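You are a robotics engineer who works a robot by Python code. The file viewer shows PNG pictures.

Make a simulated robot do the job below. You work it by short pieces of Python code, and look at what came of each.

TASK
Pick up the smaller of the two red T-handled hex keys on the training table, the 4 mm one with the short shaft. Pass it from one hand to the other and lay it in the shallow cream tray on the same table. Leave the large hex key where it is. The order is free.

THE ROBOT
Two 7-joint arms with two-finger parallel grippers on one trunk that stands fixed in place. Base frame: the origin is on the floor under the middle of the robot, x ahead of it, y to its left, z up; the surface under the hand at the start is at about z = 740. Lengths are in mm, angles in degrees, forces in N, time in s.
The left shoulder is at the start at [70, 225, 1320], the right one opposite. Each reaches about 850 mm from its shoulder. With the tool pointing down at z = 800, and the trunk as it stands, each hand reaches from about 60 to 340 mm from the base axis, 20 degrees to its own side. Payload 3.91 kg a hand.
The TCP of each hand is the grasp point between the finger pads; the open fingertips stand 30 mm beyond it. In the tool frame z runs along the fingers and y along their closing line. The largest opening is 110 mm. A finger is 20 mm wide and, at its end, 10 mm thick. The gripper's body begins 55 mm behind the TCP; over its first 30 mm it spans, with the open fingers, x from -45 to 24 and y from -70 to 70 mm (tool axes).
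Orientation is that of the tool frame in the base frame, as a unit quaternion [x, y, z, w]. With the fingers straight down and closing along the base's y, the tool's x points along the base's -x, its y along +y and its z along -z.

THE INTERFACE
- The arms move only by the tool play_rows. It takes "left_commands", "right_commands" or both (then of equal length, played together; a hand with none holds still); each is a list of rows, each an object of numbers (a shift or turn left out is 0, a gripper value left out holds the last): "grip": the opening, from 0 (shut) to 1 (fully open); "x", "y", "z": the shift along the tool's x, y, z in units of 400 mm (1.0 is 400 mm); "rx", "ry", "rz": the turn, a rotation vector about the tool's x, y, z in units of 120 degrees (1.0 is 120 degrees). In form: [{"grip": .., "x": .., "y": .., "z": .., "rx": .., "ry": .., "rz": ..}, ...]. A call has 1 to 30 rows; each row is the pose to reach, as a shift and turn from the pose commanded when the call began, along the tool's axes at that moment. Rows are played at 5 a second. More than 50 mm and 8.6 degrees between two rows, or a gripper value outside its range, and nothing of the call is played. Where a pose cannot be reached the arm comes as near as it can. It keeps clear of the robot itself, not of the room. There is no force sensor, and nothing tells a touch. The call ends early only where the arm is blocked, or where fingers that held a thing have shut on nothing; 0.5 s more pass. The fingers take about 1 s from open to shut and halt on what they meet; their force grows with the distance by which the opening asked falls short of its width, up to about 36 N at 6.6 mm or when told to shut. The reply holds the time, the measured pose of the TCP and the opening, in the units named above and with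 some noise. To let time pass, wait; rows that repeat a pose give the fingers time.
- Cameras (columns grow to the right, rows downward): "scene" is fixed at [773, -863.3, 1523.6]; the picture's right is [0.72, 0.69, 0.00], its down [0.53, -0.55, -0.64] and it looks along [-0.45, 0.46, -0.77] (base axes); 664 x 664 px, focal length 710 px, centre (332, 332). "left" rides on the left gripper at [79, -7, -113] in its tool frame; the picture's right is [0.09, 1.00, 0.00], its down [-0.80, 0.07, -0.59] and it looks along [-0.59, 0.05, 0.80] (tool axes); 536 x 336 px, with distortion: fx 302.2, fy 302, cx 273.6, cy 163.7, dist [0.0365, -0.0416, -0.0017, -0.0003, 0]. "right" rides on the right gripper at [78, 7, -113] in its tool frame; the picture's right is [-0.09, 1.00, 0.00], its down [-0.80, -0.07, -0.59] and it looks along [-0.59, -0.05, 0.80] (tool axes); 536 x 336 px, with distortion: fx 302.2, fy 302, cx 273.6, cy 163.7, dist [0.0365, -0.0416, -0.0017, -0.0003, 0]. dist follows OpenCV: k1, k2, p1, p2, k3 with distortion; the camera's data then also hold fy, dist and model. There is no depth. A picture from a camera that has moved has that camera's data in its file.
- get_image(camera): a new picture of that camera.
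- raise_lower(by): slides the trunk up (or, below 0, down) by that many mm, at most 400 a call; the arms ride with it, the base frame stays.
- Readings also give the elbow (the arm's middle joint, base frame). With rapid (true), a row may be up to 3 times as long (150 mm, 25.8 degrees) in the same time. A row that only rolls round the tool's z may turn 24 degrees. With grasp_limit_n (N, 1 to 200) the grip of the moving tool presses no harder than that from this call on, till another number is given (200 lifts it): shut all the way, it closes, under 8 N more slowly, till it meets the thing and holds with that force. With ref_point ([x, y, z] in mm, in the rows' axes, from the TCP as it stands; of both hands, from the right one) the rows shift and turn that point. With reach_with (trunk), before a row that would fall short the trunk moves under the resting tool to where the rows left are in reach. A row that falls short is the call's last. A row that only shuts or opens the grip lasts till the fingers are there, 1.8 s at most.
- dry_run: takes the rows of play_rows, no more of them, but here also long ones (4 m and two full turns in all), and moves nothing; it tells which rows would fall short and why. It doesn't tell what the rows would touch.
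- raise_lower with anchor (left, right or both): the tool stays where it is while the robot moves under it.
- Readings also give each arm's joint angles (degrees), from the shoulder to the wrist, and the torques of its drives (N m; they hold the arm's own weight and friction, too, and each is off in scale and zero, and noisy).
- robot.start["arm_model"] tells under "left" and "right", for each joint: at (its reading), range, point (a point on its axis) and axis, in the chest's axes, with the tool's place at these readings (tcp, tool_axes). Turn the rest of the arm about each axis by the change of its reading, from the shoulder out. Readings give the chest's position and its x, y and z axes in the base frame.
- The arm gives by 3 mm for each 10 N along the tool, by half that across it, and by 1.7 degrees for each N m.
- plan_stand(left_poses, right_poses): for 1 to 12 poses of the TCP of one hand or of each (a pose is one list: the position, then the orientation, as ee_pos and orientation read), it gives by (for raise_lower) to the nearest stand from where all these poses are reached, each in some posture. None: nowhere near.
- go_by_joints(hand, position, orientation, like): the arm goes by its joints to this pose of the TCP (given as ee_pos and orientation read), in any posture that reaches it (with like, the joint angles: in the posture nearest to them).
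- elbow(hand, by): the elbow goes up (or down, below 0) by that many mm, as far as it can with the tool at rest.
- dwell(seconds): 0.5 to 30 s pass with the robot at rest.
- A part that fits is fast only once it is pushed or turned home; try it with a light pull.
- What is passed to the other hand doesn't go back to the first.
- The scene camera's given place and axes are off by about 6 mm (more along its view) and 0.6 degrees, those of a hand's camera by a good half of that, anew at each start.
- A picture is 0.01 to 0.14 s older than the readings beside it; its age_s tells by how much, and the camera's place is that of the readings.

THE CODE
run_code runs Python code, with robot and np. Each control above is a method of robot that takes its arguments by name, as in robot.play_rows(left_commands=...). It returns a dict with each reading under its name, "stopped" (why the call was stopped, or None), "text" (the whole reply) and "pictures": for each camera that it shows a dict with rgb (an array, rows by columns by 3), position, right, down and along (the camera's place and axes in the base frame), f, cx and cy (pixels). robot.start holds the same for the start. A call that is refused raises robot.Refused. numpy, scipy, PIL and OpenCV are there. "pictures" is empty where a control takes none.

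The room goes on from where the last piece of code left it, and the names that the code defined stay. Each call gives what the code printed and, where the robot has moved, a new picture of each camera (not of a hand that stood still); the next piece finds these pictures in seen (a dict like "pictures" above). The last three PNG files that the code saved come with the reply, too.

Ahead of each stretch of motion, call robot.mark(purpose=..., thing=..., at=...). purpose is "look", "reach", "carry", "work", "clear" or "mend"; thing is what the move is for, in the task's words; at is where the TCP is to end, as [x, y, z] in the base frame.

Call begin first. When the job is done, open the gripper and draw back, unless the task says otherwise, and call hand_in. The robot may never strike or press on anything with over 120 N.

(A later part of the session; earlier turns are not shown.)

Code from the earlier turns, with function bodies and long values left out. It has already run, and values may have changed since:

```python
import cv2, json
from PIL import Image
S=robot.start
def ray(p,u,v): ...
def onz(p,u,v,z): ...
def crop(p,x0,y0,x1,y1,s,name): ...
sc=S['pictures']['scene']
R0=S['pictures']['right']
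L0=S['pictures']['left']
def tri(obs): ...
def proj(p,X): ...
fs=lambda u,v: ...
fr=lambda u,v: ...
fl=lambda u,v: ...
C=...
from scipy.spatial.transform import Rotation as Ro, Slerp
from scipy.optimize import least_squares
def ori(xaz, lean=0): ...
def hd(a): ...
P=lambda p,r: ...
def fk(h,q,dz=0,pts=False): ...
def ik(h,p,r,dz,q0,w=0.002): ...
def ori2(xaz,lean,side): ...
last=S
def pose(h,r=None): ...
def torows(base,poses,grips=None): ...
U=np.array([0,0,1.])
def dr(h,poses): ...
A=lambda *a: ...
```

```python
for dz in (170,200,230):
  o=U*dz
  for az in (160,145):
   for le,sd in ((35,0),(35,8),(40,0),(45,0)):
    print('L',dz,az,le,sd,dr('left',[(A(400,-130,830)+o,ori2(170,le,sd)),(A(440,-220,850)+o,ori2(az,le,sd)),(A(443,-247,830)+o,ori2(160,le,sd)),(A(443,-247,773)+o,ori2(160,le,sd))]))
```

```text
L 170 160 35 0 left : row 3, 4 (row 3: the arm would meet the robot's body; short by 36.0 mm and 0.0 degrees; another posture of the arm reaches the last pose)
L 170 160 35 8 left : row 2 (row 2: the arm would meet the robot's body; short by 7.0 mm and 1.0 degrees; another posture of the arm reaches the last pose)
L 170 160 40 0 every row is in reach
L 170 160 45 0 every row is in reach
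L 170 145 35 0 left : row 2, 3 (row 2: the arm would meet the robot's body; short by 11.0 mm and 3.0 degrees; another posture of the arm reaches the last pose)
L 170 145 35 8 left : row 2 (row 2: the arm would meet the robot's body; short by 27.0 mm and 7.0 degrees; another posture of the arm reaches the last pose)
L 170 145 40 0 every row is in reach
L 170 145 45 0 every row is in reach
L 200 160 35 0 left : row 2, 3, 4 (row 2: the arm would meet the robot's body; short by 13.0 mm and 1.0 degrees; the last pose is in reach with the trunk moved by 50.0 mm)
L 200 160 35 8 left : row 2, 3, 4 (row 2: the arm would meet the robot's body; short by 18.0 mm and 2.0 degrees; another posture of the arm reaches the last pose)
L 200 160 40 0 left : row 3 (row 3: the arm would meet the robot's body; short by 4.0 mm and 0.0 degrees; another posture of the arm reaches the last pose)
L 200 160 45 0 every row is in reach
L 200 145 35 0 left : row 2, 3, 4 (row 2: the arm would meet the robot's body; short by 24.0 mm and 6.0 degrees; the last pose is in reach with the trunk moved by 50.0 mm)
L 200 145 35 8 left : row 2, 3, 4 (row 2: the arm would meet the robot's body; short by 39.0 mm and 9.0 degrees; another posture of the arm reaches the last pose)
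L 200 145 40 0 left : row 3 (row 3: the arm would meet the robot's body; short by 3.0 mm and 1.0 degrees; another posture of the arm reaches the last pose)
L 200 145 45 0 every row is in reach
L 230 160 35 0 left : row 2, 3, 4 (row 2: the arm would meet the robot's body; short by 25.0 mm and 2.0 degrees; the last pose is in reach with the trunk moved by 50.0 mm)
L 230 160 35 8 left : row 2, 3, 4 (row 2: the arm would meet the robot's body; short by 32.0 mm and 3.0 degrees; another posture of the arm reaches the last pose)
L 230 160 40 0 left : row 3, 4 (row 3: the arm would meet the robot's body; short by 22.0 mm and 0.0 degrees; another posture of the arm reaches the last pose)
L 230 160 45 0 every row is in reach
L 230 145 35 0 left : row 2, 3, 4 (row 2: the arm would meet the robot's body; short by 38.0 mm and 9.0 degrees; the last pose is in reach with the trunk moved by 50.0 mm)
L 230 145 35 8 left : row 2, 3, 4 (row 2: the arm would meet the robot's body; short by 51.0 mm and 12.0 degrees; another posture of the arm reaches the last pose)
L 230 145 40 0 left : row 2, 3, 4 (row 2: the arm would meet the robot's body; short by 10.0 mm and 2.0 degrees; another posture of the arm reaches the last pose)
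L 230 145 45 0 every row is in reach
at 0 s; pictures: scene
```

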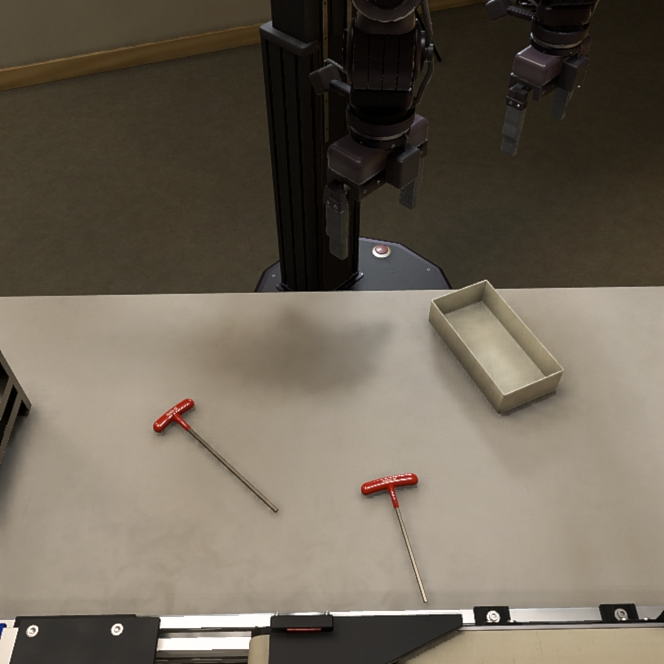

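```python
print('edge by left cam',onz(L0,106,1,740),onz(L0,305,200,740))
def ease(n):
    t=np.arange(1,n+1)/n
    return 0.35*t+0.65*(0.5-0.5*np.cos(np.pi*t))
cmd={h:pose(h) for h in ('left','right')}
def line(a,b,n):
    sl=Slerp([0,1],Ro.concatenate([a[1],b[1]]))
    return [(a[0]+(b[0]-a[0])*s,sl(min(s,1))) for s in ease(n)]
def play(left=None,right=None,gl=None,gr=None,**kw):
    global last
    a={}
    if left: a['left_commands']=torows(cmd['left'],left,gl)
    if right: a['right_commands']=torows(cmd['right'],right,gr)
    t=robot.dry_run(**a)['text']
    if 'every row is in reach' not in t:
        print('NOT PLAYED',t);return None
    last=robot.play_rows(**a,**kw)
    if left: cmd['left']=left[-1]
    if right: cmd['right']=right[-1]
    print(last['stopped']);print(last['text']);return last
rp=ori(146.5,5)
hov=A(545,-524,771+220+50)
robot.mark(purpose='reach',thing='small red T-handled hex key',at=[545,-524,821])
r1=play(right=line(cmd['right'],(hov,rp),9),gr=np.linspace(0.93,0.36,9))
R1=robot.get_image(camera='right')['pictures']['right']
crop(R1,0,0,536,336,2,'a.png')
```

```text
edge by left cam [ 359.27203804 -214.68716707  740.        ] [607.42699737  21.9877354  740.        ]
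None
clock: 3.0
left_ee_pos: [371.0, -47.5, 965.5]
left_orientation: [0.001, 1.0, 0.001, -0.001]
left_opening: 110.1
left_joint angles: [7.0, -5.7, -42.3, 105.3, 1.1, -114.2, 41.6]
left_joint torques: [7.66, -7.5, -0.21, 8.62, 0.09, 0.08, -0.1]
left_elbow: [121.9, 182.1, 1028.7]
right_ee_pos: [543.1, -526.4, 1040.1]
right_orientation: [0.286, 0.957, -0.013, 0.04]
right_opening: 40.1
right_joint angles: [-57.5, 130.9, 22.3, 68.5, -53.2, 29.8, 142.3]
right_joint torques: [16.73, 5.55, 5.59, -5.62, -0.11, -0.07, 0.12]
right_elbow: [250.4, -446.1, 1412.7]
right joints allow a turn about the tool's z of: [40.0, -340.0]
trunk travel left (down, up): [-815.0, 125.0]
chest position: [4.8, -2.1, 1320.2]
chest axes: [[1.0, 0.0, -0.0036], [0.0, 1.0, 0.0023], [0.0036, -0.0023, 1.0]]
at 3 s; pictures: scene, right, a.png
```

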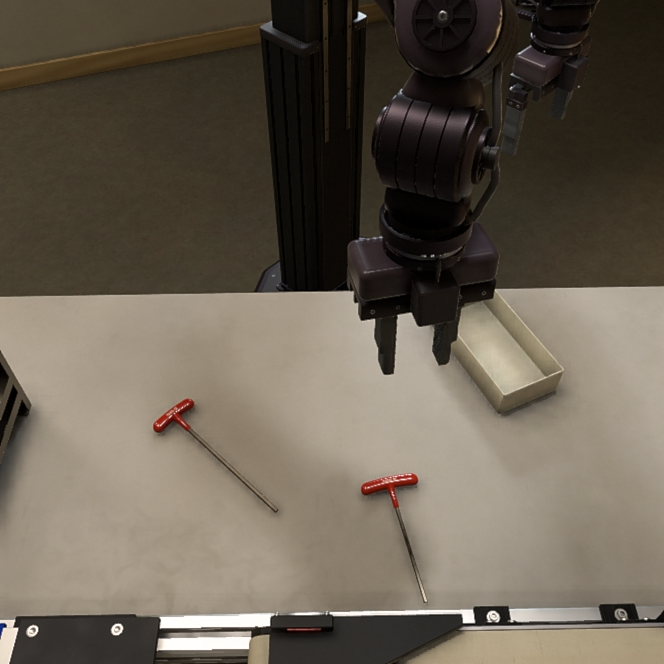

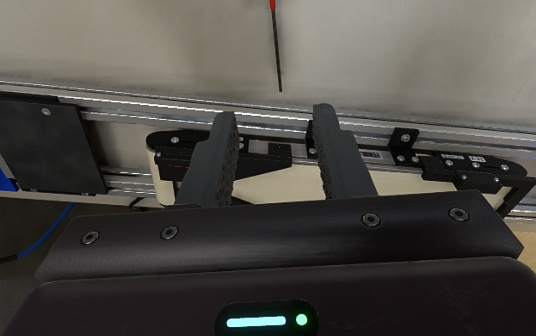

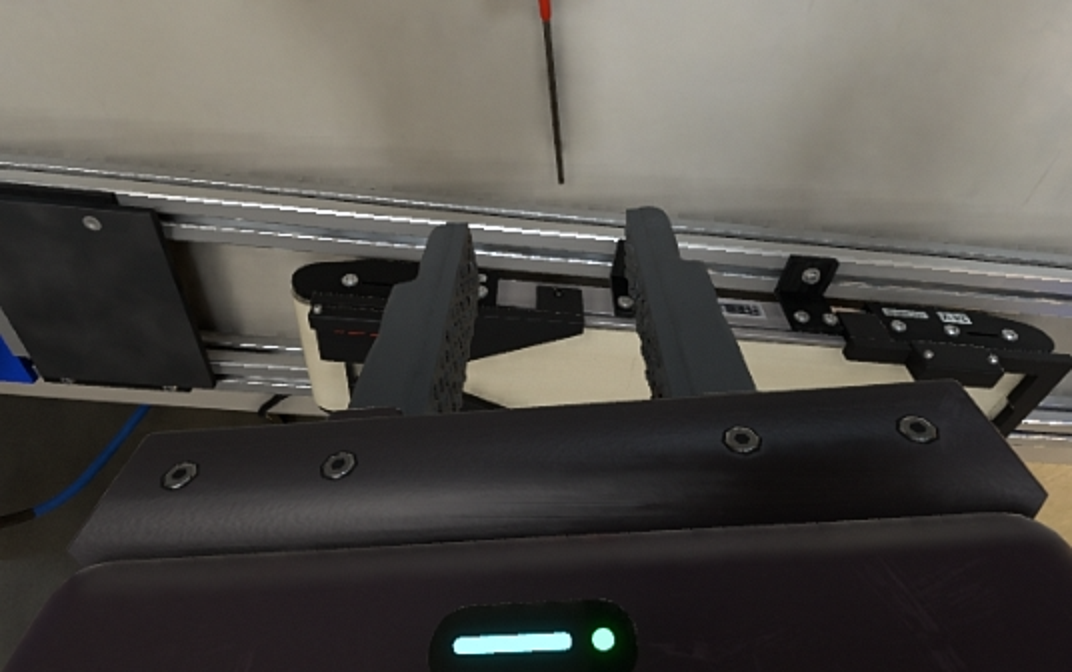

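```python
SC1=seen['scene']
print('neck',tri([(R0,178.7,175),(R1,272.8,10)]),onz(R1,272.8,10,745),'tip',onz(R1,280.3,91,742),tri([(R1,280.3,91),(sc,340+514/6-.5,455+882/6-.5)]))
last=robot.raise_lower(by=-220);print(last['text'])
for h in cmd: cmd[h]=(cmd[h][0]-220*U,cmd[h][1])
R2=robot.get_image(camera='right')['pictures']['right']
crop(R2,150,0,390,200,5,'a.png')
```

```text
neck (array([ 558.3, -535.4,  739.4]), [0.8, 0.8]) [ 556.82638556 -535.22095962  745.        ] tip [ 648.87520252 -594.49104278  742.        ] (array([ 654.5, -595.8,  733.1]), [2.3, 2.3])
clock: 6.3
left_ee_pos: [372.6, -47.6, 745.9]
left_orientation: [0.001, 1.0, 0.001, -0.001]
left_opening: 110.1
left_joint angles: [7.2, -5.9, -42.1, 105.3, 1.1, -114.4, 41.5]
left_joint torques: [7.42, -7.09, -0.11, 8.44, 0.07, 0.14, -0.13]
left_elbow: [124.1, 180.2, 807.3]
right_ee_pos: [542.8, -526.6, 822.3]
right_orientation: [0.286, 0.957, -0.013, 0.041]
right_opening: 40.1
right_joint angles: [-57.5, 131.2, 22.0, 68.2, -53.0, 30.1, 142.4]
right_joint torques: [15.95, 6.22, 6.09, -6.26, -0.01, 0.02, 0.15]
right_elbow: [250.8, -445.6, 1193.1]
trunk travel left (down, up): [-595.0, 345.0]
chest position: [3.0, -3.0, 1099.7]
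chest axes: [[1.0, 0.0, -0.0034], [0.0, 1.0, 0.0022], [0.0034, -0.0022, 1.0]]
at 6 s; pictures: scene, right, left, a.png
```

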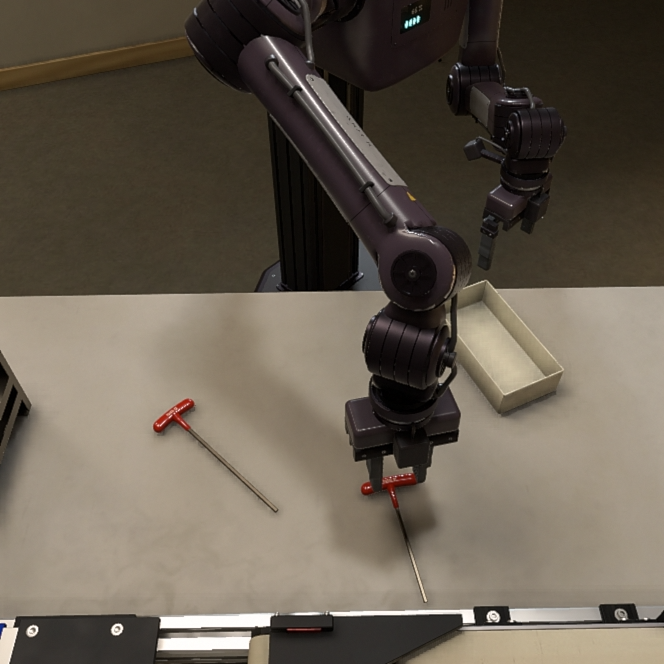

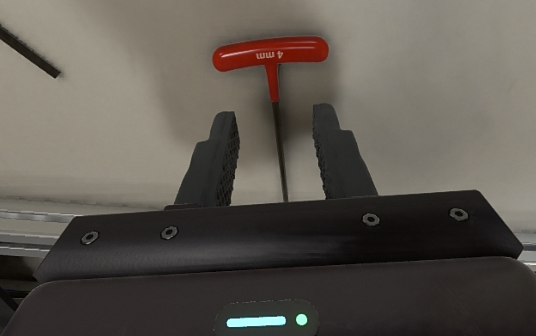

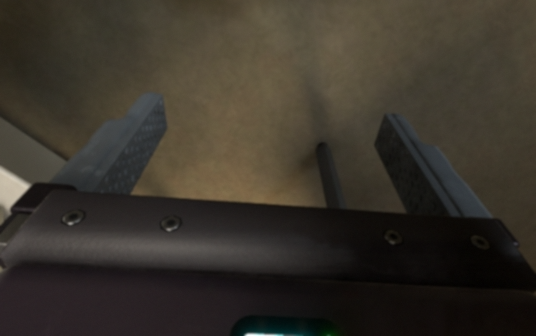

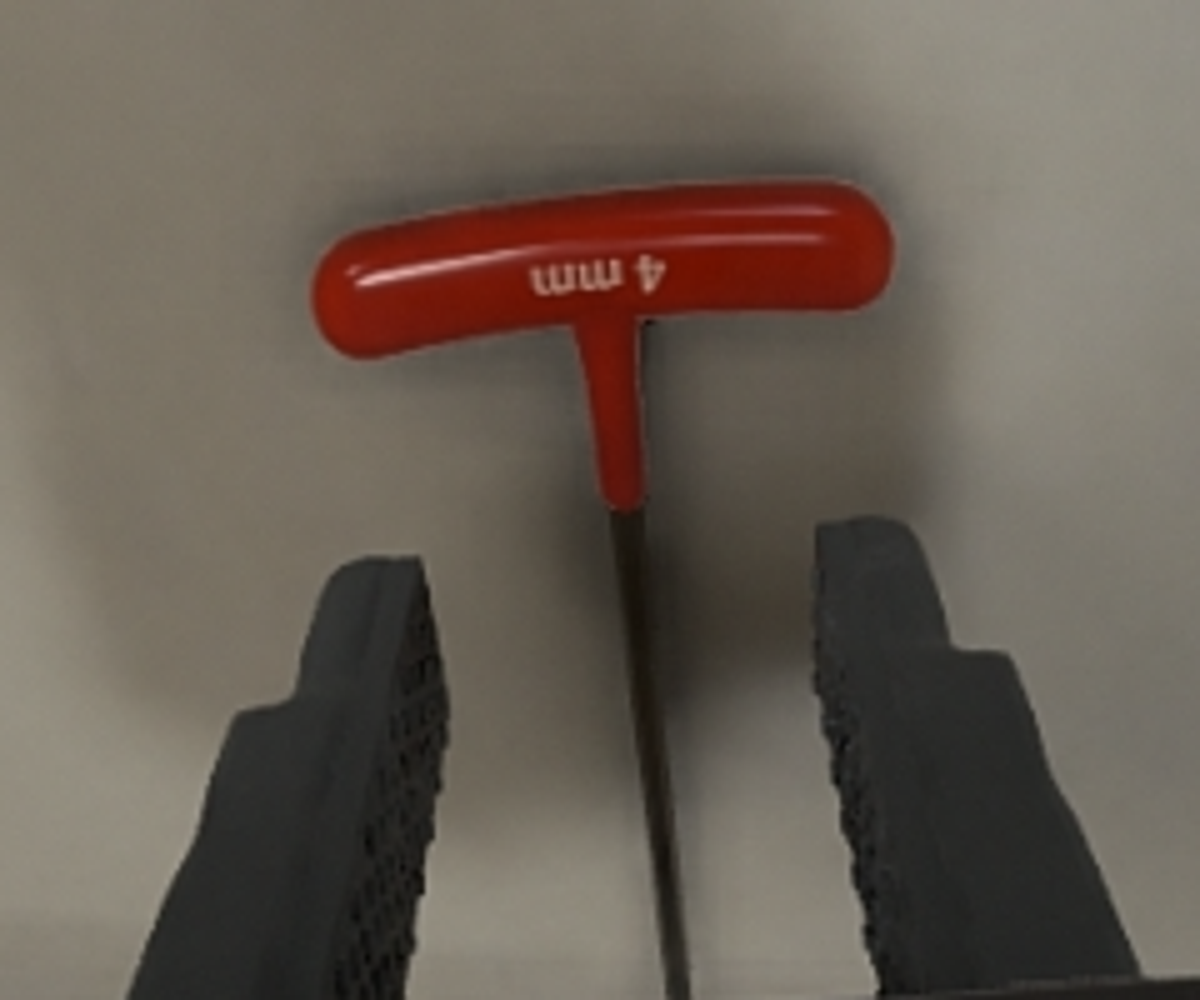

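```python
from PIL import ImageDraw
r2=last;SC2=seen['scene'];L2=seen['left']
def tiles(items,name,hw=12,s=12,cols=4):
    W=2*hw*s;n=len(items);im=Image.new('RGB',(W*cols,W*((n+cols-1)//cols)))
    for i,(p,u,v) in enumerate(items):
        M=np.array([[s,0,W/2-u*s],[0,s,W/2-v*s]],float)
        t=cv2.warpAffine(p['rgb'],M,(W,W),flags=cv2.INTER_CUBIC).astype(float)
        t=255*((t-t.min())/(t.max()-t.min()+1e-6))**0.6
        t=Image.fromarray(t.astype(np.uint8));d=ImageDraw.Draw(t)
        d.line([W/2-6,W/2,W/2+6,W/2],fill='cyan');d.line([W/2,W/2-6,W/2,W/2+6],fill='cyan');d.text((3,3),f'{i}: {u:.1f},{v:.1f}',fill='yellow');d.rectangle([0,0,W-1,W-1],outline='blue')
        im.paste(t,((i%cols)*W,(i//cols)*W))
    im.save(name)
def tw(h,r,x): p,q=pose(h,r);return p+q.apply(x)
it=[]
for p,h,r,w in ((R0,'right',S,55),(R2,'right',r2,20),(L0,'left',S,55)):
    for sy in (-1,1):
        for sx in (1,-1):
            it.append((p,*proj(p,tw(h,r,[10*sx,w*sy,30]))[0]))
tiles(it,'a.png')
it=[]
for p,h,r,w in ((sc,'right',S,55),(sc,'left',S,55),(SC1,'right',r1,20),(SC2,'right',r2,20),(SC2,'left',r2,55)):
    for sy in (-1,1):
        it.append((p,*proj(p,tw(h,r,[-10,w*sy,30]))[0]))
tiles(it,'b.png')
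tiles([(R0,178.7,175),(R1,272.8,10),(R2,274.3,100),(sc,396,507.5),(R0,204,167),(R2,315.5,48.5),(sc,412.8,478.3),(R1,280.3,91),(R0,84.5,119),(R2,58,74),(sc,276.2,510),(sc,425.2,601.5)],'c.png')
```

```text
at 6 s; pictures: a.png, b.png, c.png
```

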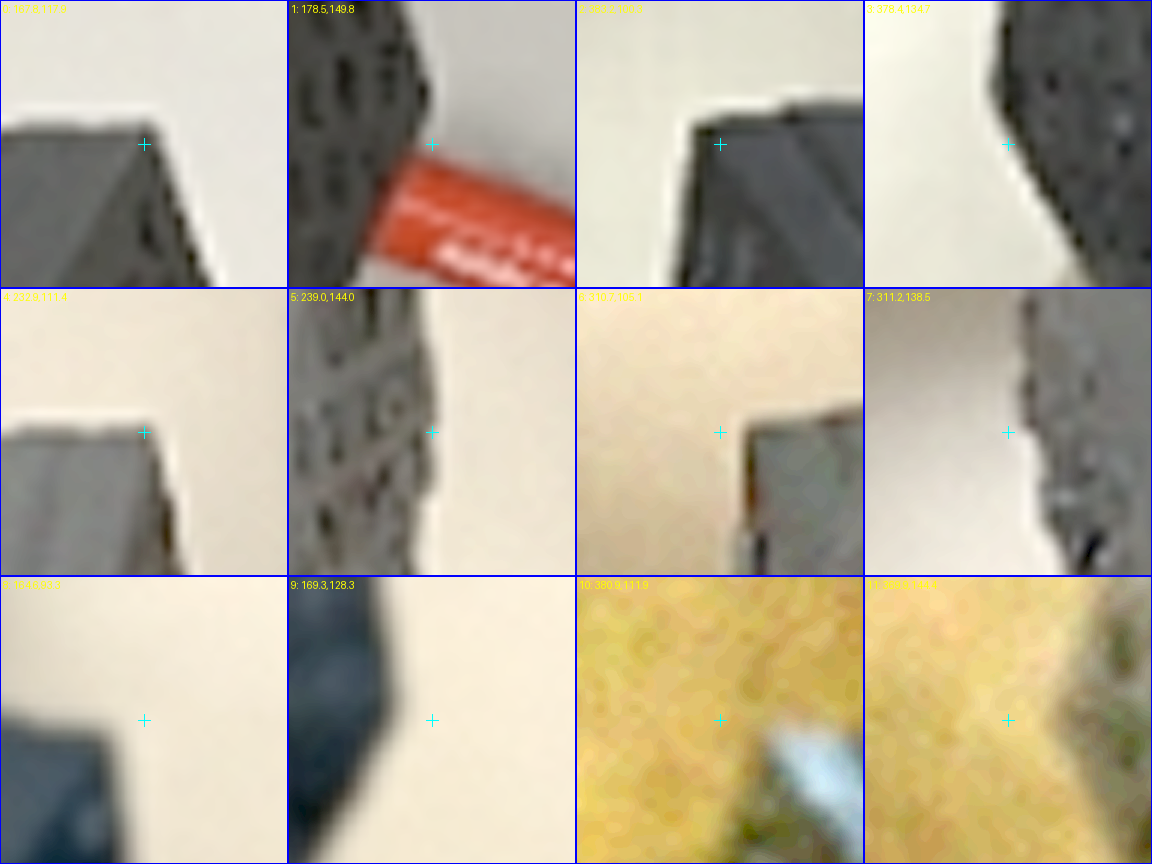

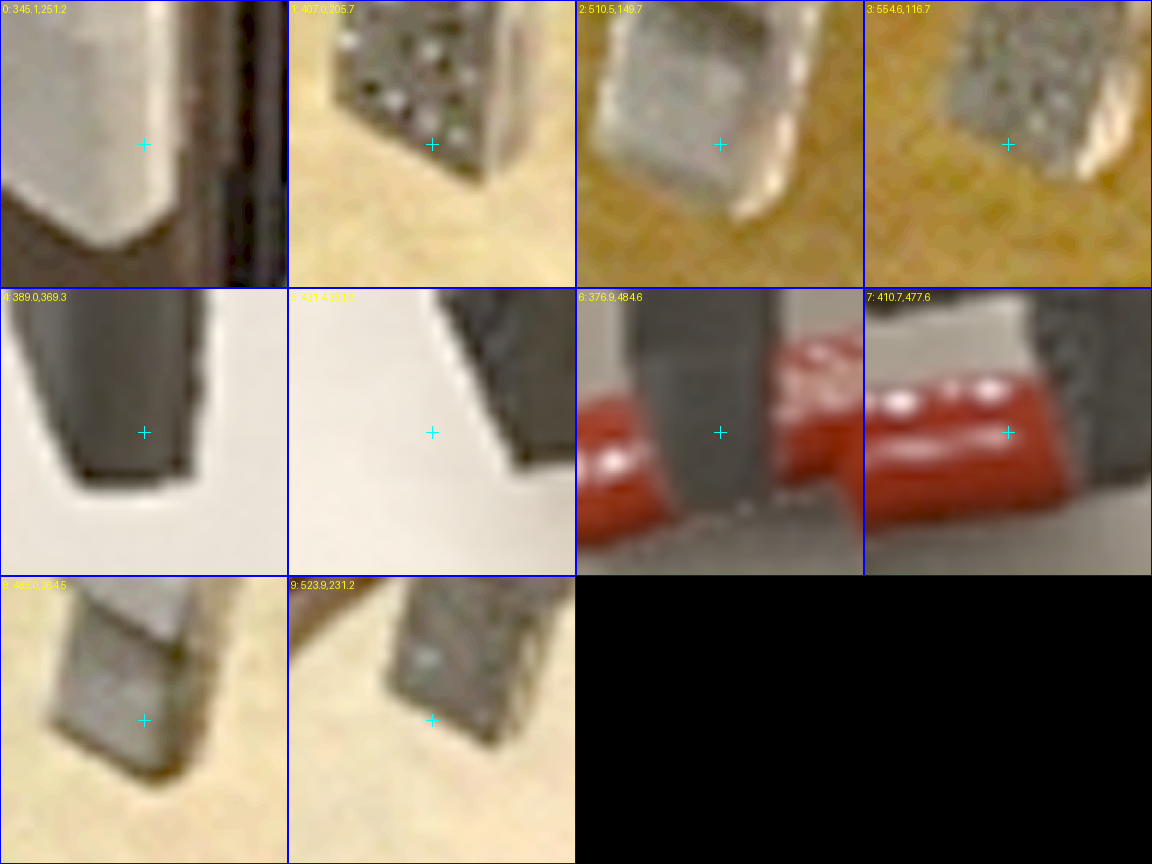

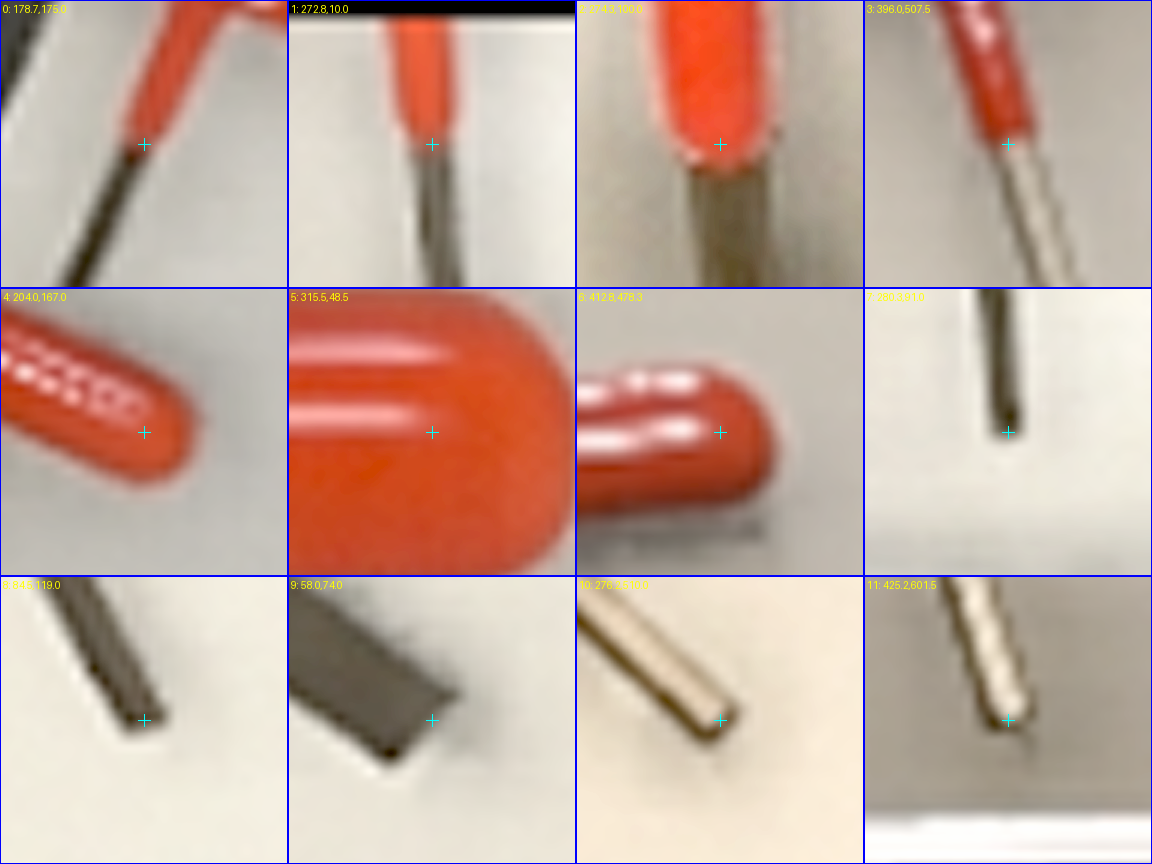

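```python
def corr(p,e):
    B=np.stack([p['right'],p['down'],p['along']],1);Bn=B@Ro.from_rotvec(np.radians(e[3:])).as_matrix()
    q=dict(p);q['position']=p['position']+B@e[:3];q['right'],q['down'],q['along']=Bn.T;return q
known=[]
def addk(cam,p,h,r,sx,y,d,sig=1.2):
    uv=proj(p,tw(h,r,[10*sx,y,30]))[0]+d
    yy=y+np.sign(y)*(1 if abs(y)<30 else 0)
    known.append((cam,p,tw(h,r,[9.5*sx,yy,30]),uv,sig))
for a in ((1,-55,(.75,-1.6)),(-1,-55,(-.1,-3.5)),(1,55,(-2.2,-1.6)),(-1,55,(-1.3,-3.7))): addk('right',R0,'right',S,*a,1.8)
for a in ((1,-20,(.75,-.6)),(1,20,(2.2,-.6))): addk('right',R2,'right',r2,*a)
for a in ((1,-55,(-2.8,1.1)),(-1,-55,(-3,-.3)),(1,55,(4.2,.5)),(-1,55,(4.2,-.3))): addk('left',L0,'left',S,*a,1.8)
addk('scene',sc,'right',S,-1,-55,(2.6,5.7));addk('scene',sc,'right',S,-1,55,(4.4,3.5),.7);addk('scene',sc,'left',S,-1,55,(5.6,3.3),.7)
addk('scene',SC1,'right',r1,-1,-20,(4.1,4),.7);addk('scene',SC1,'right',r1,-1,20,(6.9,3.4),.7)
addk('scene',SC2,'right',r2,-1,-20,(4.3,5.5),1);addk('scene',SC2,'right',r2,-1,20,(6.2,5.1),.7);addk('scene',SC2,'left',r2,-1,55,(5.3,2.3),.7)
pts=dict(neck=[('right',R0,178.5,174.8),('right',R1,272.6,9.7),('right',R2,274.3,99.8),('scene',sc,396,507.7)],
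 hB=[('right',R0,203.7,166.8),('right',R2,315.3,48.7),('scene',sc,411.8,479)],
 tip=[('right',R1,280.1,91),('scene',sc,425.3,601.2)],
 btip=[('right',R0,84.5,119),('right',R2,56.8,74),('scene',sc,276.2,510.1)])
for k,o in C.items(): pts[k]=[(c,*x) for c,x in zip(('scene','right','left'),o)]
cams=['scene','right','left']
def bundle():
    global E,X
    names=list(pts);x0=np.r_[np.zeros(18),np.concatenate([tri([o[1:] for o in pts[n]])[0] for n in names])]
    sg=np.r_[4,4,8,.4,.4,.4,[2,2,4,.25,.25,.25]*2]
    def f(x):
        e=dict(zip(cams,x[:18].reshape(3,6)));res=[x[:18]/sg]
        for c,p,Xk,uv,s in known: res.append((proj(corr(p,e[c]),Xk)[0]-uv)/s)
        for i,n in enumerate(names):
            for c,p,u,v in pts[n]: res.append((proj(corr(p,e[c]),x[18+3*i:21+3*i])[0]-[u,v])/0.8)
        return np.concatenate(res)
    s=least_squares(f,x0);sd=np.sqrt(np.diag(np.linalg.inv(s.jac.T@s.jac)))
    E=dict(zip(cams,s.x[:18].reshape(3,6)));X={n:s.x[18+3*i:21+3*i] for i,n in enumerate(names)}
    print('rms',np.sqrt(np.mean(s.fun**2)),'max',np.abs(s.fun).max())
    for c in cams: print(c,E[c].round(2))
    for i,n in enumerate(names): print(n,X[n].round(1),sd[18+3*i:21+3*i].round(1))
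bundle()
c2=corr(R2,E['right'])
f5=lambda u,v:(150+u/5-.5,v/5-.5)
zh=X['hB'][2]
for n,uv in dict(endA=(311,297),endB=(895,243),top=(600,188),bot=(607,320),cA=(376,295),cB=(829,246),nl=(576,328),nr=(638,324),nel=(601,495),ner=(645,492)).items(): print(n,onz(c2,*f5(*uv),zh).round(1))
print(onz(c2,*f5(678,995),X['tip'][2]+1))
```

```text
rms 0.5226687347574058 max 1.7759816762765013
scene [-0.1  -0.2   5.07  0.33 -0.37  0.1 ]
right [ 0.31  1.62 -3.06  0.05 -0.2   0.05]
left [-0.39 -0.79  4.52 -0.03  0.02 -0.02]
neck [ 554.9 -535.4  745.4] [0.6 0.6 1.3]
hB [ 543.2 -494.1  745.6] [0.6 0.5 1.4]
tip [ 648.2 -595.8  742.4] [0.9 0.9 2.2]
btip [ 453.4 -635.1  742.4] [0.6 0.8 1.3]
nearR [ 392.9 -275.1  782.5] [0.7 0.7 1.2]
nearL [ 424.4 -190.1  781.8] [0.7 0.8 1.2]
farR [ 560.6 -338.3  781.5] [0.9 0.9 1.2]
farL [ 592.9 -254.1  782.9] [1.  1.2 1.7]
nearRb [ 392.5 -276.2  741.4] [0.7 0.8 1.3]
endA [ 508.3 -547.9  745.6]
endB [ 547.8 -487.8  745.6]
top [ 520.5 -511.6  745.6]
bot [ 533.5 -521.   745.6]
cA [ 513.2 -541.4  745.6]
cB [ 543.1 -494.2  745.6]
nl [ 531.8 -524.7  745.6]
nr [ 536.3 -518.3  745.6]
nel [ 552.  -537.   745.6]
ner [ 555.4 -532.1  745.6]
[ 641.25575828 -591.41255724  743.38266759]
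at 6 s; pictures: none, as the robot has not moved
```

```python
def meas(n=5):
    rs=[robot.get_image(camera='left') for _ in range(n)]
    if 'left_ee_pos' not in rs[0]: rs=[last]
    return {h:(np.mean([r[h+'_ee_pos'] for r in rs],0),Ro.from_quat([r[h+'_orientation'] for r in rs]).mean()) for h in ('left','right')}
cmd=meas();print(cmd['right'][0])
rp=ori(146.8,5);pk=A(546.3,-529.6,742.2)-30*rp.as_matrix()[:,2]
robot.mark(purpose='reach',thing='small red T-handled hex key',at=[float(v) for v in pk])
path=line(cmd['right'],(pk,rp),6)
r3=play(right=path+[path[-1]],gr=list(np.linspace(0.33,0.2,6))+[0])
R3=robot.get_image(camera='right')['pictures']['right']
crop(R3,150,0,390,210,5,'a.png')
```

```text
[ 542.8 -526.6  822.3]
None
clock: 8.3
left_ee_pos: [373.3, -47.2, 746.1]
left_orientation: [0.001, 1.0, 0.001, -0.001]
left_opening: 110.1
left_joint angles: [7.1, -5.9, -42.1, 105.1, 1.1, -114.3, 41.5]
left_joint torques: [6.99, -7.16, -0.46, 8.65, 0.13, 0.15, -0.02]
left_elbow: [124.1, 180.2, 807.3]
right_ee_pos: [544.5, -528.1, 772.1]
right_orientation: [0.288, 0.957, -0.012, 0.043]
right_opening: 5.4
right_joint angles: [-66.0, 131.2, 24.1, 65.2, -47.2, 28.5, 144.3]
right_joint torques: [14.88, 4.85, 5.3, -5.42, 0.08, 0.11, 0.13]
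right_elbow: [261.2, -443.8, 1164.8]
right joints allow a turn about the tool's z of: [20.0, -340.0]
trunk travel left (down, up): [-595.0, 345.0]
chest position: [2.8, -2.7, 1099.7]
chest axes: [[1.0, -0.0001, -0.0033], [0.0001, 1.0, 0.002], [0.0033, -0.002, 1.0]]
at 8 s; pictures: scene, right, a.png
```

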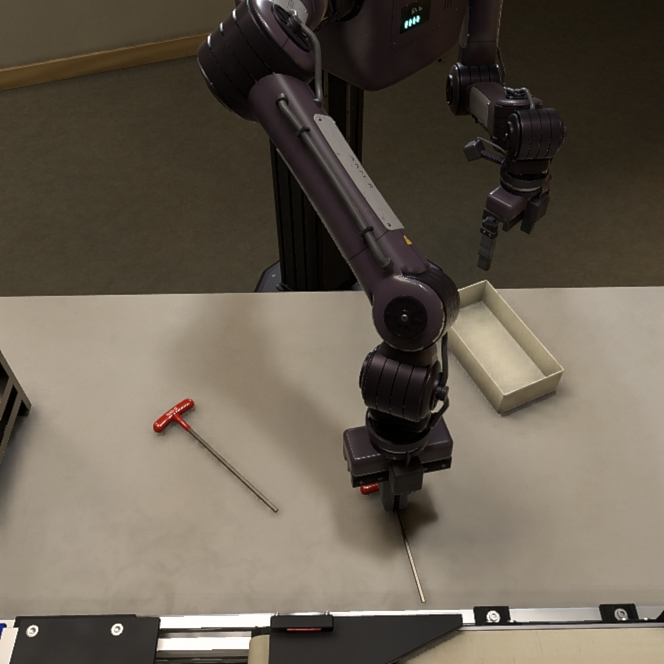

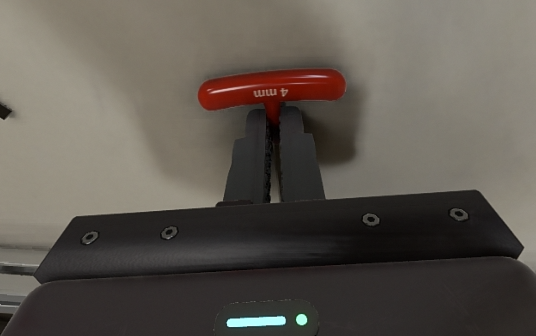

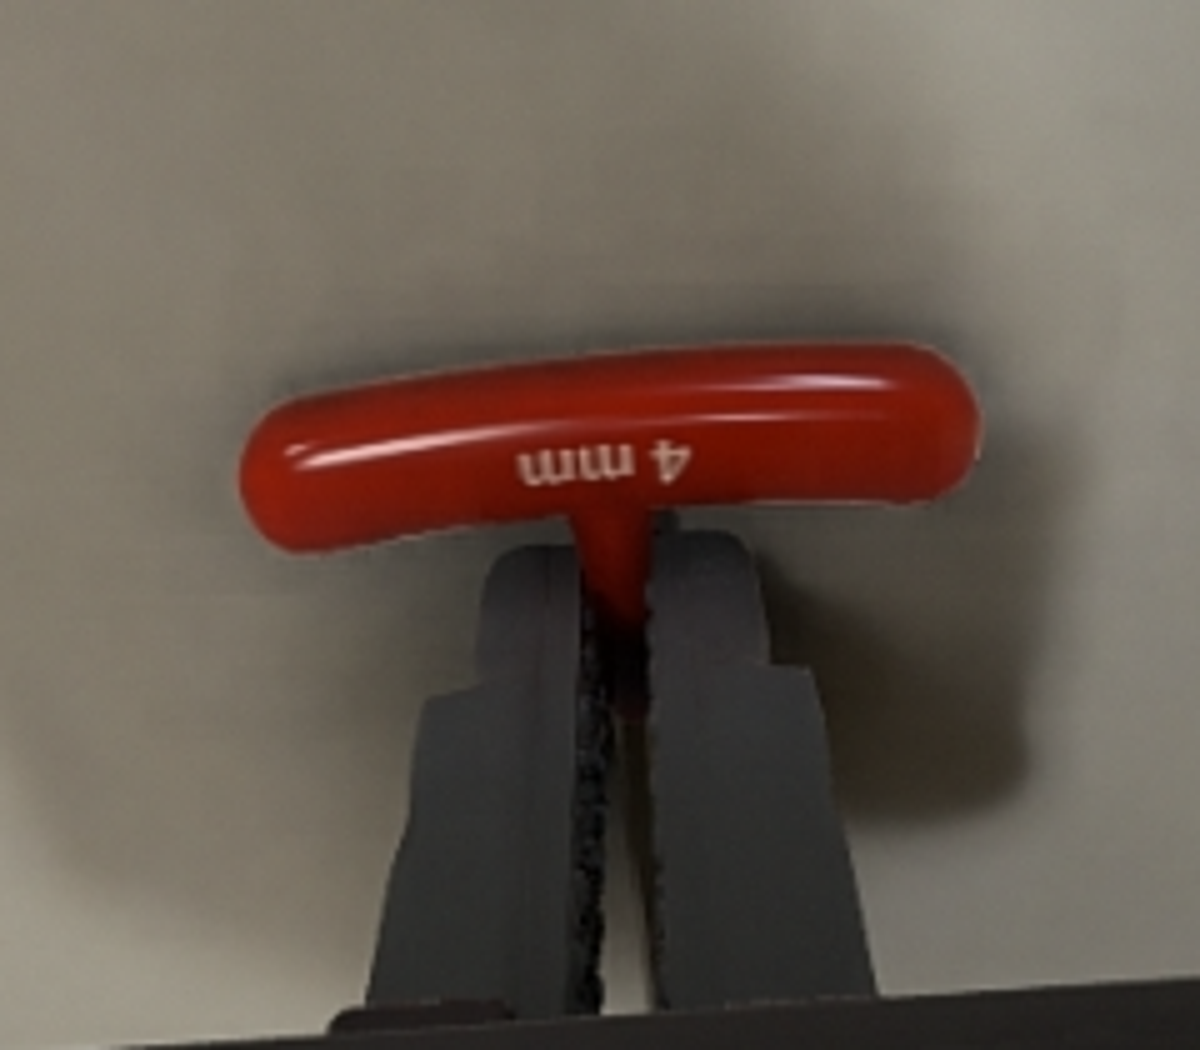

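```python
AZ=155;G=A(470,-245,832)
rH=ori(AZ+180,5);pH=G-61.5*hd(AZ)-3.5*U-30*rH.as_matrix()[:,2]
rL=ori(AZ,45);zL=rL.as_matrix()[:,2]
pLg=G-26*zL;pLr=pLg+48*hd(AZ)+40*U
inc=np.r_[0,1.5,4,6.5,[8.25]*20,6.5,4.5,2.5,1];w=np.cumsum(inc)/inc.sum();n=len(w)
sm=lambda t:(lambda t:t*t*(3-2*t))(np.clip(t,0,1))
p0=cmd['right'][0];RP=[];LP=[];GL=[]
sl=Slerp([0,1],Ro.concatenate([cmd['left'][1],rL]));l0=cmd['left'][0]
for i in range(n):
    t=(i+1)/n
    p=p0+(pH-p0)*sm((i)/(n-1));p[2]=p0[2]+(pH[2]-p0[2])*(1-(1-min(1,(i+.5)/13))**2)
    RP.append((p,ori(146.8+(AZ+180-146.8)*w[i],5)))
    tl=np.clip((i-9)/(n-10),0,1)
    p=l0+(pLr-l0)*sm((tl-.15)/.85);p[2]=l0[2]+(pLr[2]-l0[2])*sm(tl/.9)
    LP.append((p,sl(float(sm(tl/.75)))));GL.append(1-0.62*float(sm(tl/.6)))
print(pH,pLr)
for (p,r),g in list(zip(LP,GL))[10::2]: print((p+r.apply([10,-g*55-10,30])).round(0),(p+r.apply([79,-7,-113])).round(0))
print(robot.dry_run(left_commands=torows(cmd['left'],LP+[(pLg,rL)],GL+[None]),right_commands=torows(cmd['right'],RP+[RP[-1]]))['text'])
rT=ori(159.3,45);pT=A(477.7,-258.7,755)-26*rT.as_matrix()[:,2]
print(robot.dry_run(left_commands=torows(cmd['left'],LP+[(pLg,rL),(pT,rT)]))['text'])
```

```text
[ 528.10762675 -272.09603135  858.38584094] [ 409.83496029 -216.94458123  890.38477631]
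[ 362. -112.  717.] [292. -54. 860.]
[ 362. -106.  729.] [283. -48. 864.]
[ 366. -108.  749.] [272. -48. 870.]
[ 373. -122.  774.] [264. -57. 875.]
[ 383. -145.  801.] [263. -74. 881.]
[ 393. -177.  827.] [268. -97. 889.]
[ 400. -208.  847.] [ 274. -124.  900.]
[ 406. -234.  860.] [ 280. -149.  912.]
[ 409. -249.  862.] [ 283. -164.  914.]
right hand would fall short: row 25, 26, 27, 28, 29 (row 25: joint 1, 7 at its end (1 is at the shoulder); short by 5.0 mm and 175.0 degrees; another posture of the arm reaches the last pose; with reach_with the robot looks for a place from which the rows are in reach)
every row is in reach
at 8 s; pictures: scene
```

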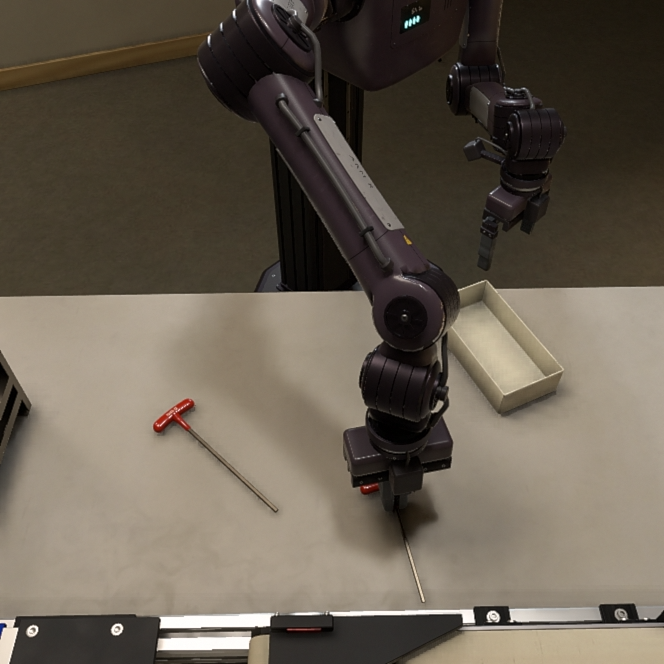

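```python
def torows(base,poses,grips=None):
    p0,r0=base;rows=[];pw=np.zeros(3)
    for i,(p,r) in enumerate(poses):
        d=r0.inv().apply(np.array(p,float)-p0)/400;w=np.degrees((r0.inv()*r).as_rotvec());a=np.linalg.norm(w)
        if a>90:
            w2=w*(a-360)/a
            if np.linalg.norm(w2-pw)<np.linalg.norm(w-pw): w=w2
        pw=w
        row=dict(zip(('x','y','z','rx','ry','rz'),map(float,np.r_[d,w/120])))
        if grips is not None and grips[i] is not None: row['grip']=float(grips[i])
        rows.append(row)
    return rows
t=robot.dry_run(left_commands=torows(cmd['left'],LP+[(pLg,rL)],GL+[None]),right_commands=torows(cmd['right'],RP+[RP[-1]]))['text'];print(t)
if 'every row is in reach' in t:
    robot.mark(purpose='carry',thing='small red T-handled hex key',at=[float(v) for v in pH])
    r4=play(left=LP,right=RP,gl=GL)
    L4=robot.get_image(camera='left')['pictures']['left'];R4=robot.get_image(camera='right')['pictures']['right'];SC4=robot.get_image(camera='scene')['pictures']['scene']
    crop(L4,130,0,410,200,4,'a.png');crop(SC4,440,160,664,400,4,'b.png');crop(R4,130,0,410,210,4,'c.png')
```

```text
every row is in reach
None
clock: 14.9
left_ee_pos: [407.6, -216.5, 890.5]
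left_orientation: [0.2, 0.902, -0.084, 0.373]
left_opening: 42.8
left_joint angles: [38.2, -7.5, -69.7, 103.2, -6.6, -92.4, 57.2]
left_joint torques: [9.85, -8.1, 4.61, 7.21, 0.76, 0.37, -0.05]
left_elbow: [256.9, 169.0, 872.0]
right_ee_pos: [529.0, -272.3, 856.8]
right_orientation: [0.975, -0.218, -0.044, -0.01]
right_opening: 0.0
right_joint angles: [-55.1, 146.5, 36.9, 88.9, -60.0, 33.7, -15.5]
right_joint torques: [17.6, 2.82, 6.87, -4.98, -0.16, 0.07, 0.12]
right_elbow: [289.2, -383.6, 1233.9]
left joints allow a turn about the tool's z of: [70.0, -180.0]
right joints allow a turn about the tool's z of: [190.0, -150.0]
trunk travel left (down, up): [-595.0, 345.0]
chest position: [4.0, -3.3, 1100.6]
chest axes: [[1.0, 0.0, -0.004], [0.0, 1.0, 0.0018], [0.004, -0.0018, 1.0]]
at 15 s; pictures: scene, right, left, a.png, b.png, c.png
```

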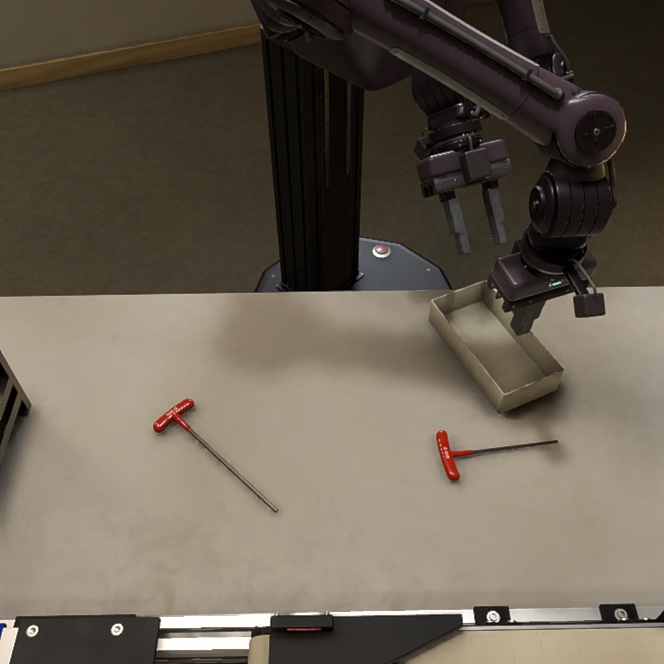

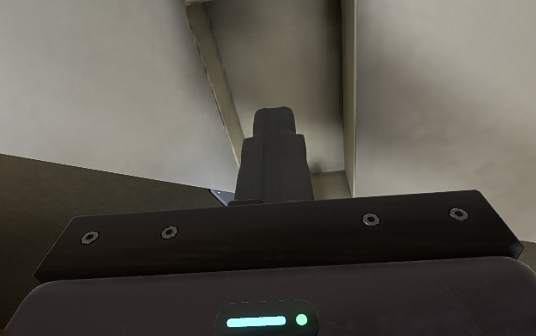

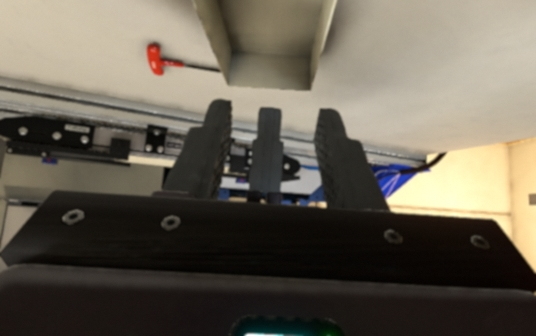

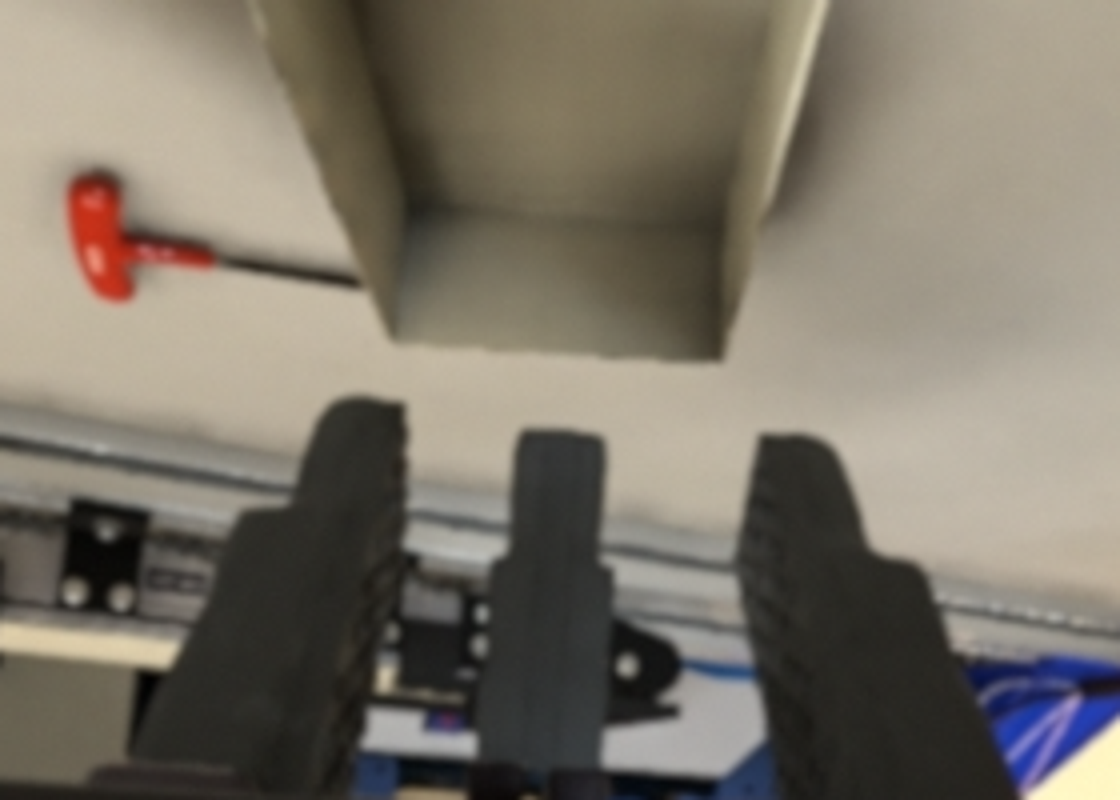

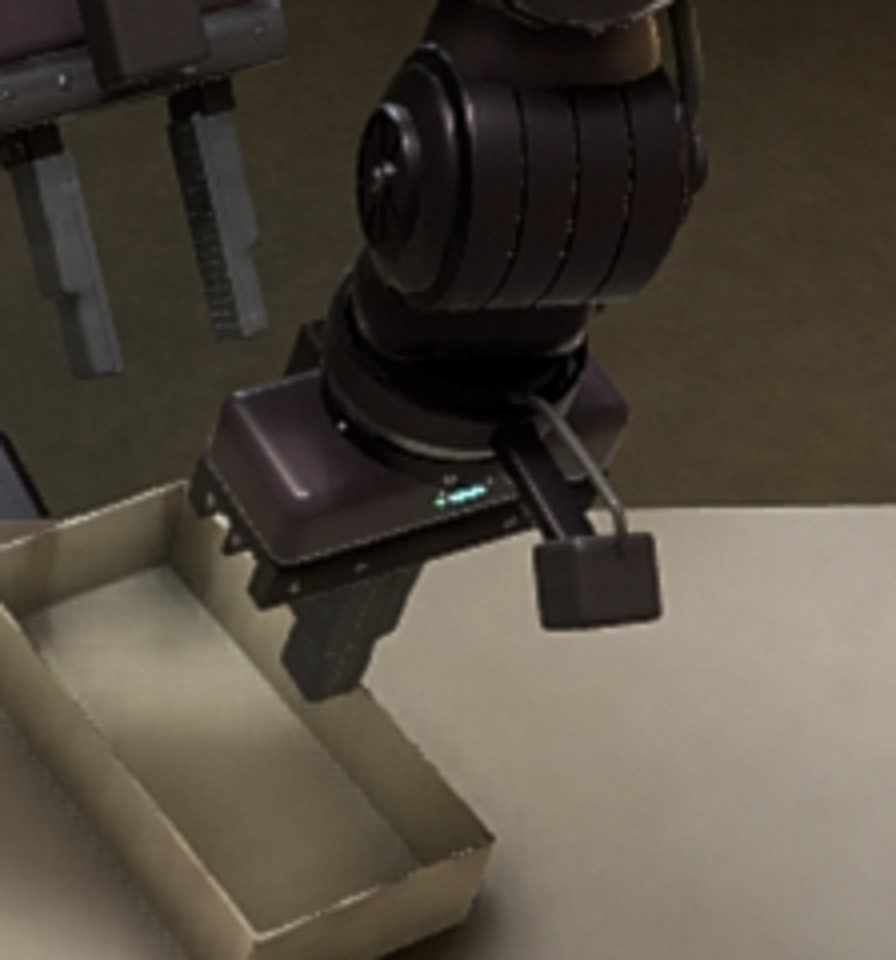

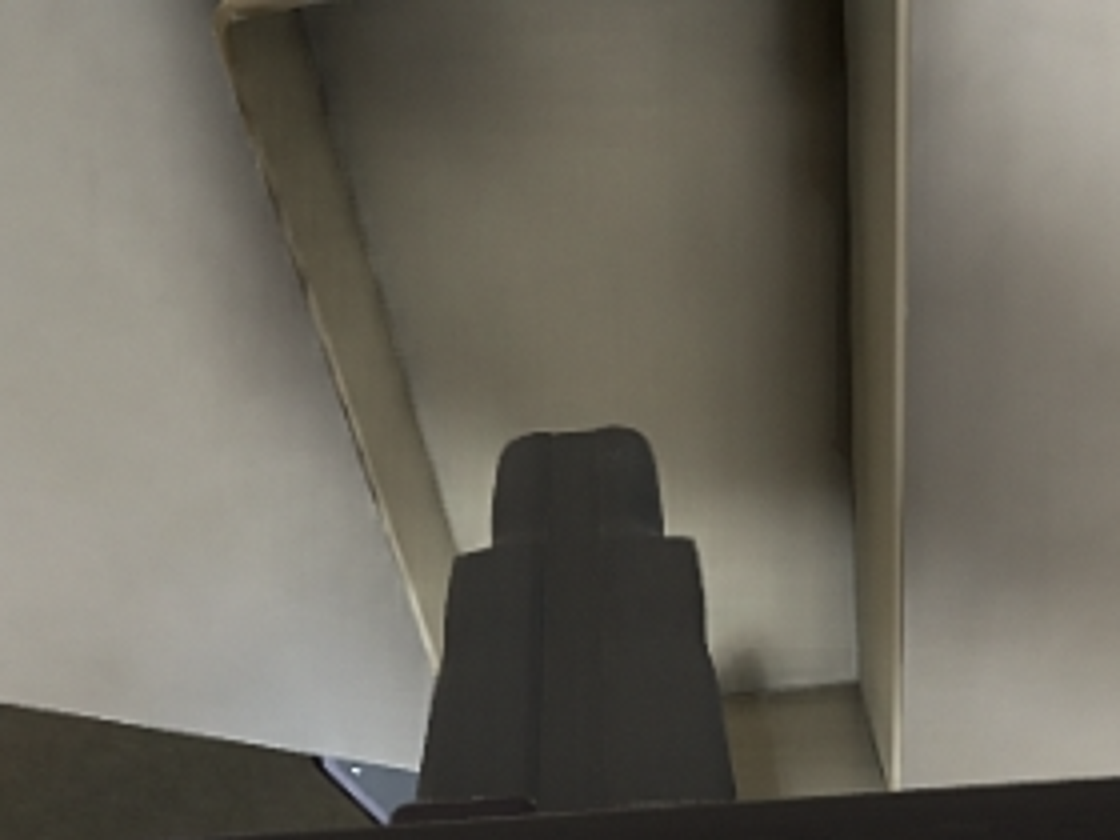

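```python
crop(SC4,420,405,570,500,7,'a.png')
d=np.abs(SC4['rgb'].astype(int)-sc['rgb'].astype(int)).astype(np.uint8)
cs=corr(SC4,E['scene']);cl=corr(L4,E['left']);cr=corr(R4,E['right'])
it=[(SC4,*proj(cs,X[k])[0]) for k in ('nearR','nearL','farR','farL')]+[(L4,*proj(cl,X[k])[0]) for k in ('farR','farL')]+[(R4,*proj(cr,X[k])[0]) for k in ('farL','nearR')]
it+=[(R3,*proj(corr(R3,E['right']),X['btip'])[0]),(SC4,441.5,435.5),(SC4,453.5,475),(SC4,557,441)]
tiles(it,'b.png')
for n,uv,z in (('cA',(441.5,435.5),746.5),('cB',(453.5,475),746.5),('neck',(473,452),745.5),('tip',(557,441),742.2)): print(n,onz(cs,*uv,z).round(1))
print(tri([(cs,473,452),(cl,130+213/4-.5,260/4-.5)]))
```

```text
cA [ 531.2 -420.9  746.5]
cB [ 576.7 -455.   746.5]
neck [ 574.2 -412.   745.5]
tip [ 640.3 -323.5  742.2]
(array([ 573.2, -410.7,  742.7]), [0.3, 0.3])
at 15 s; pictures: a.png, b.png
```

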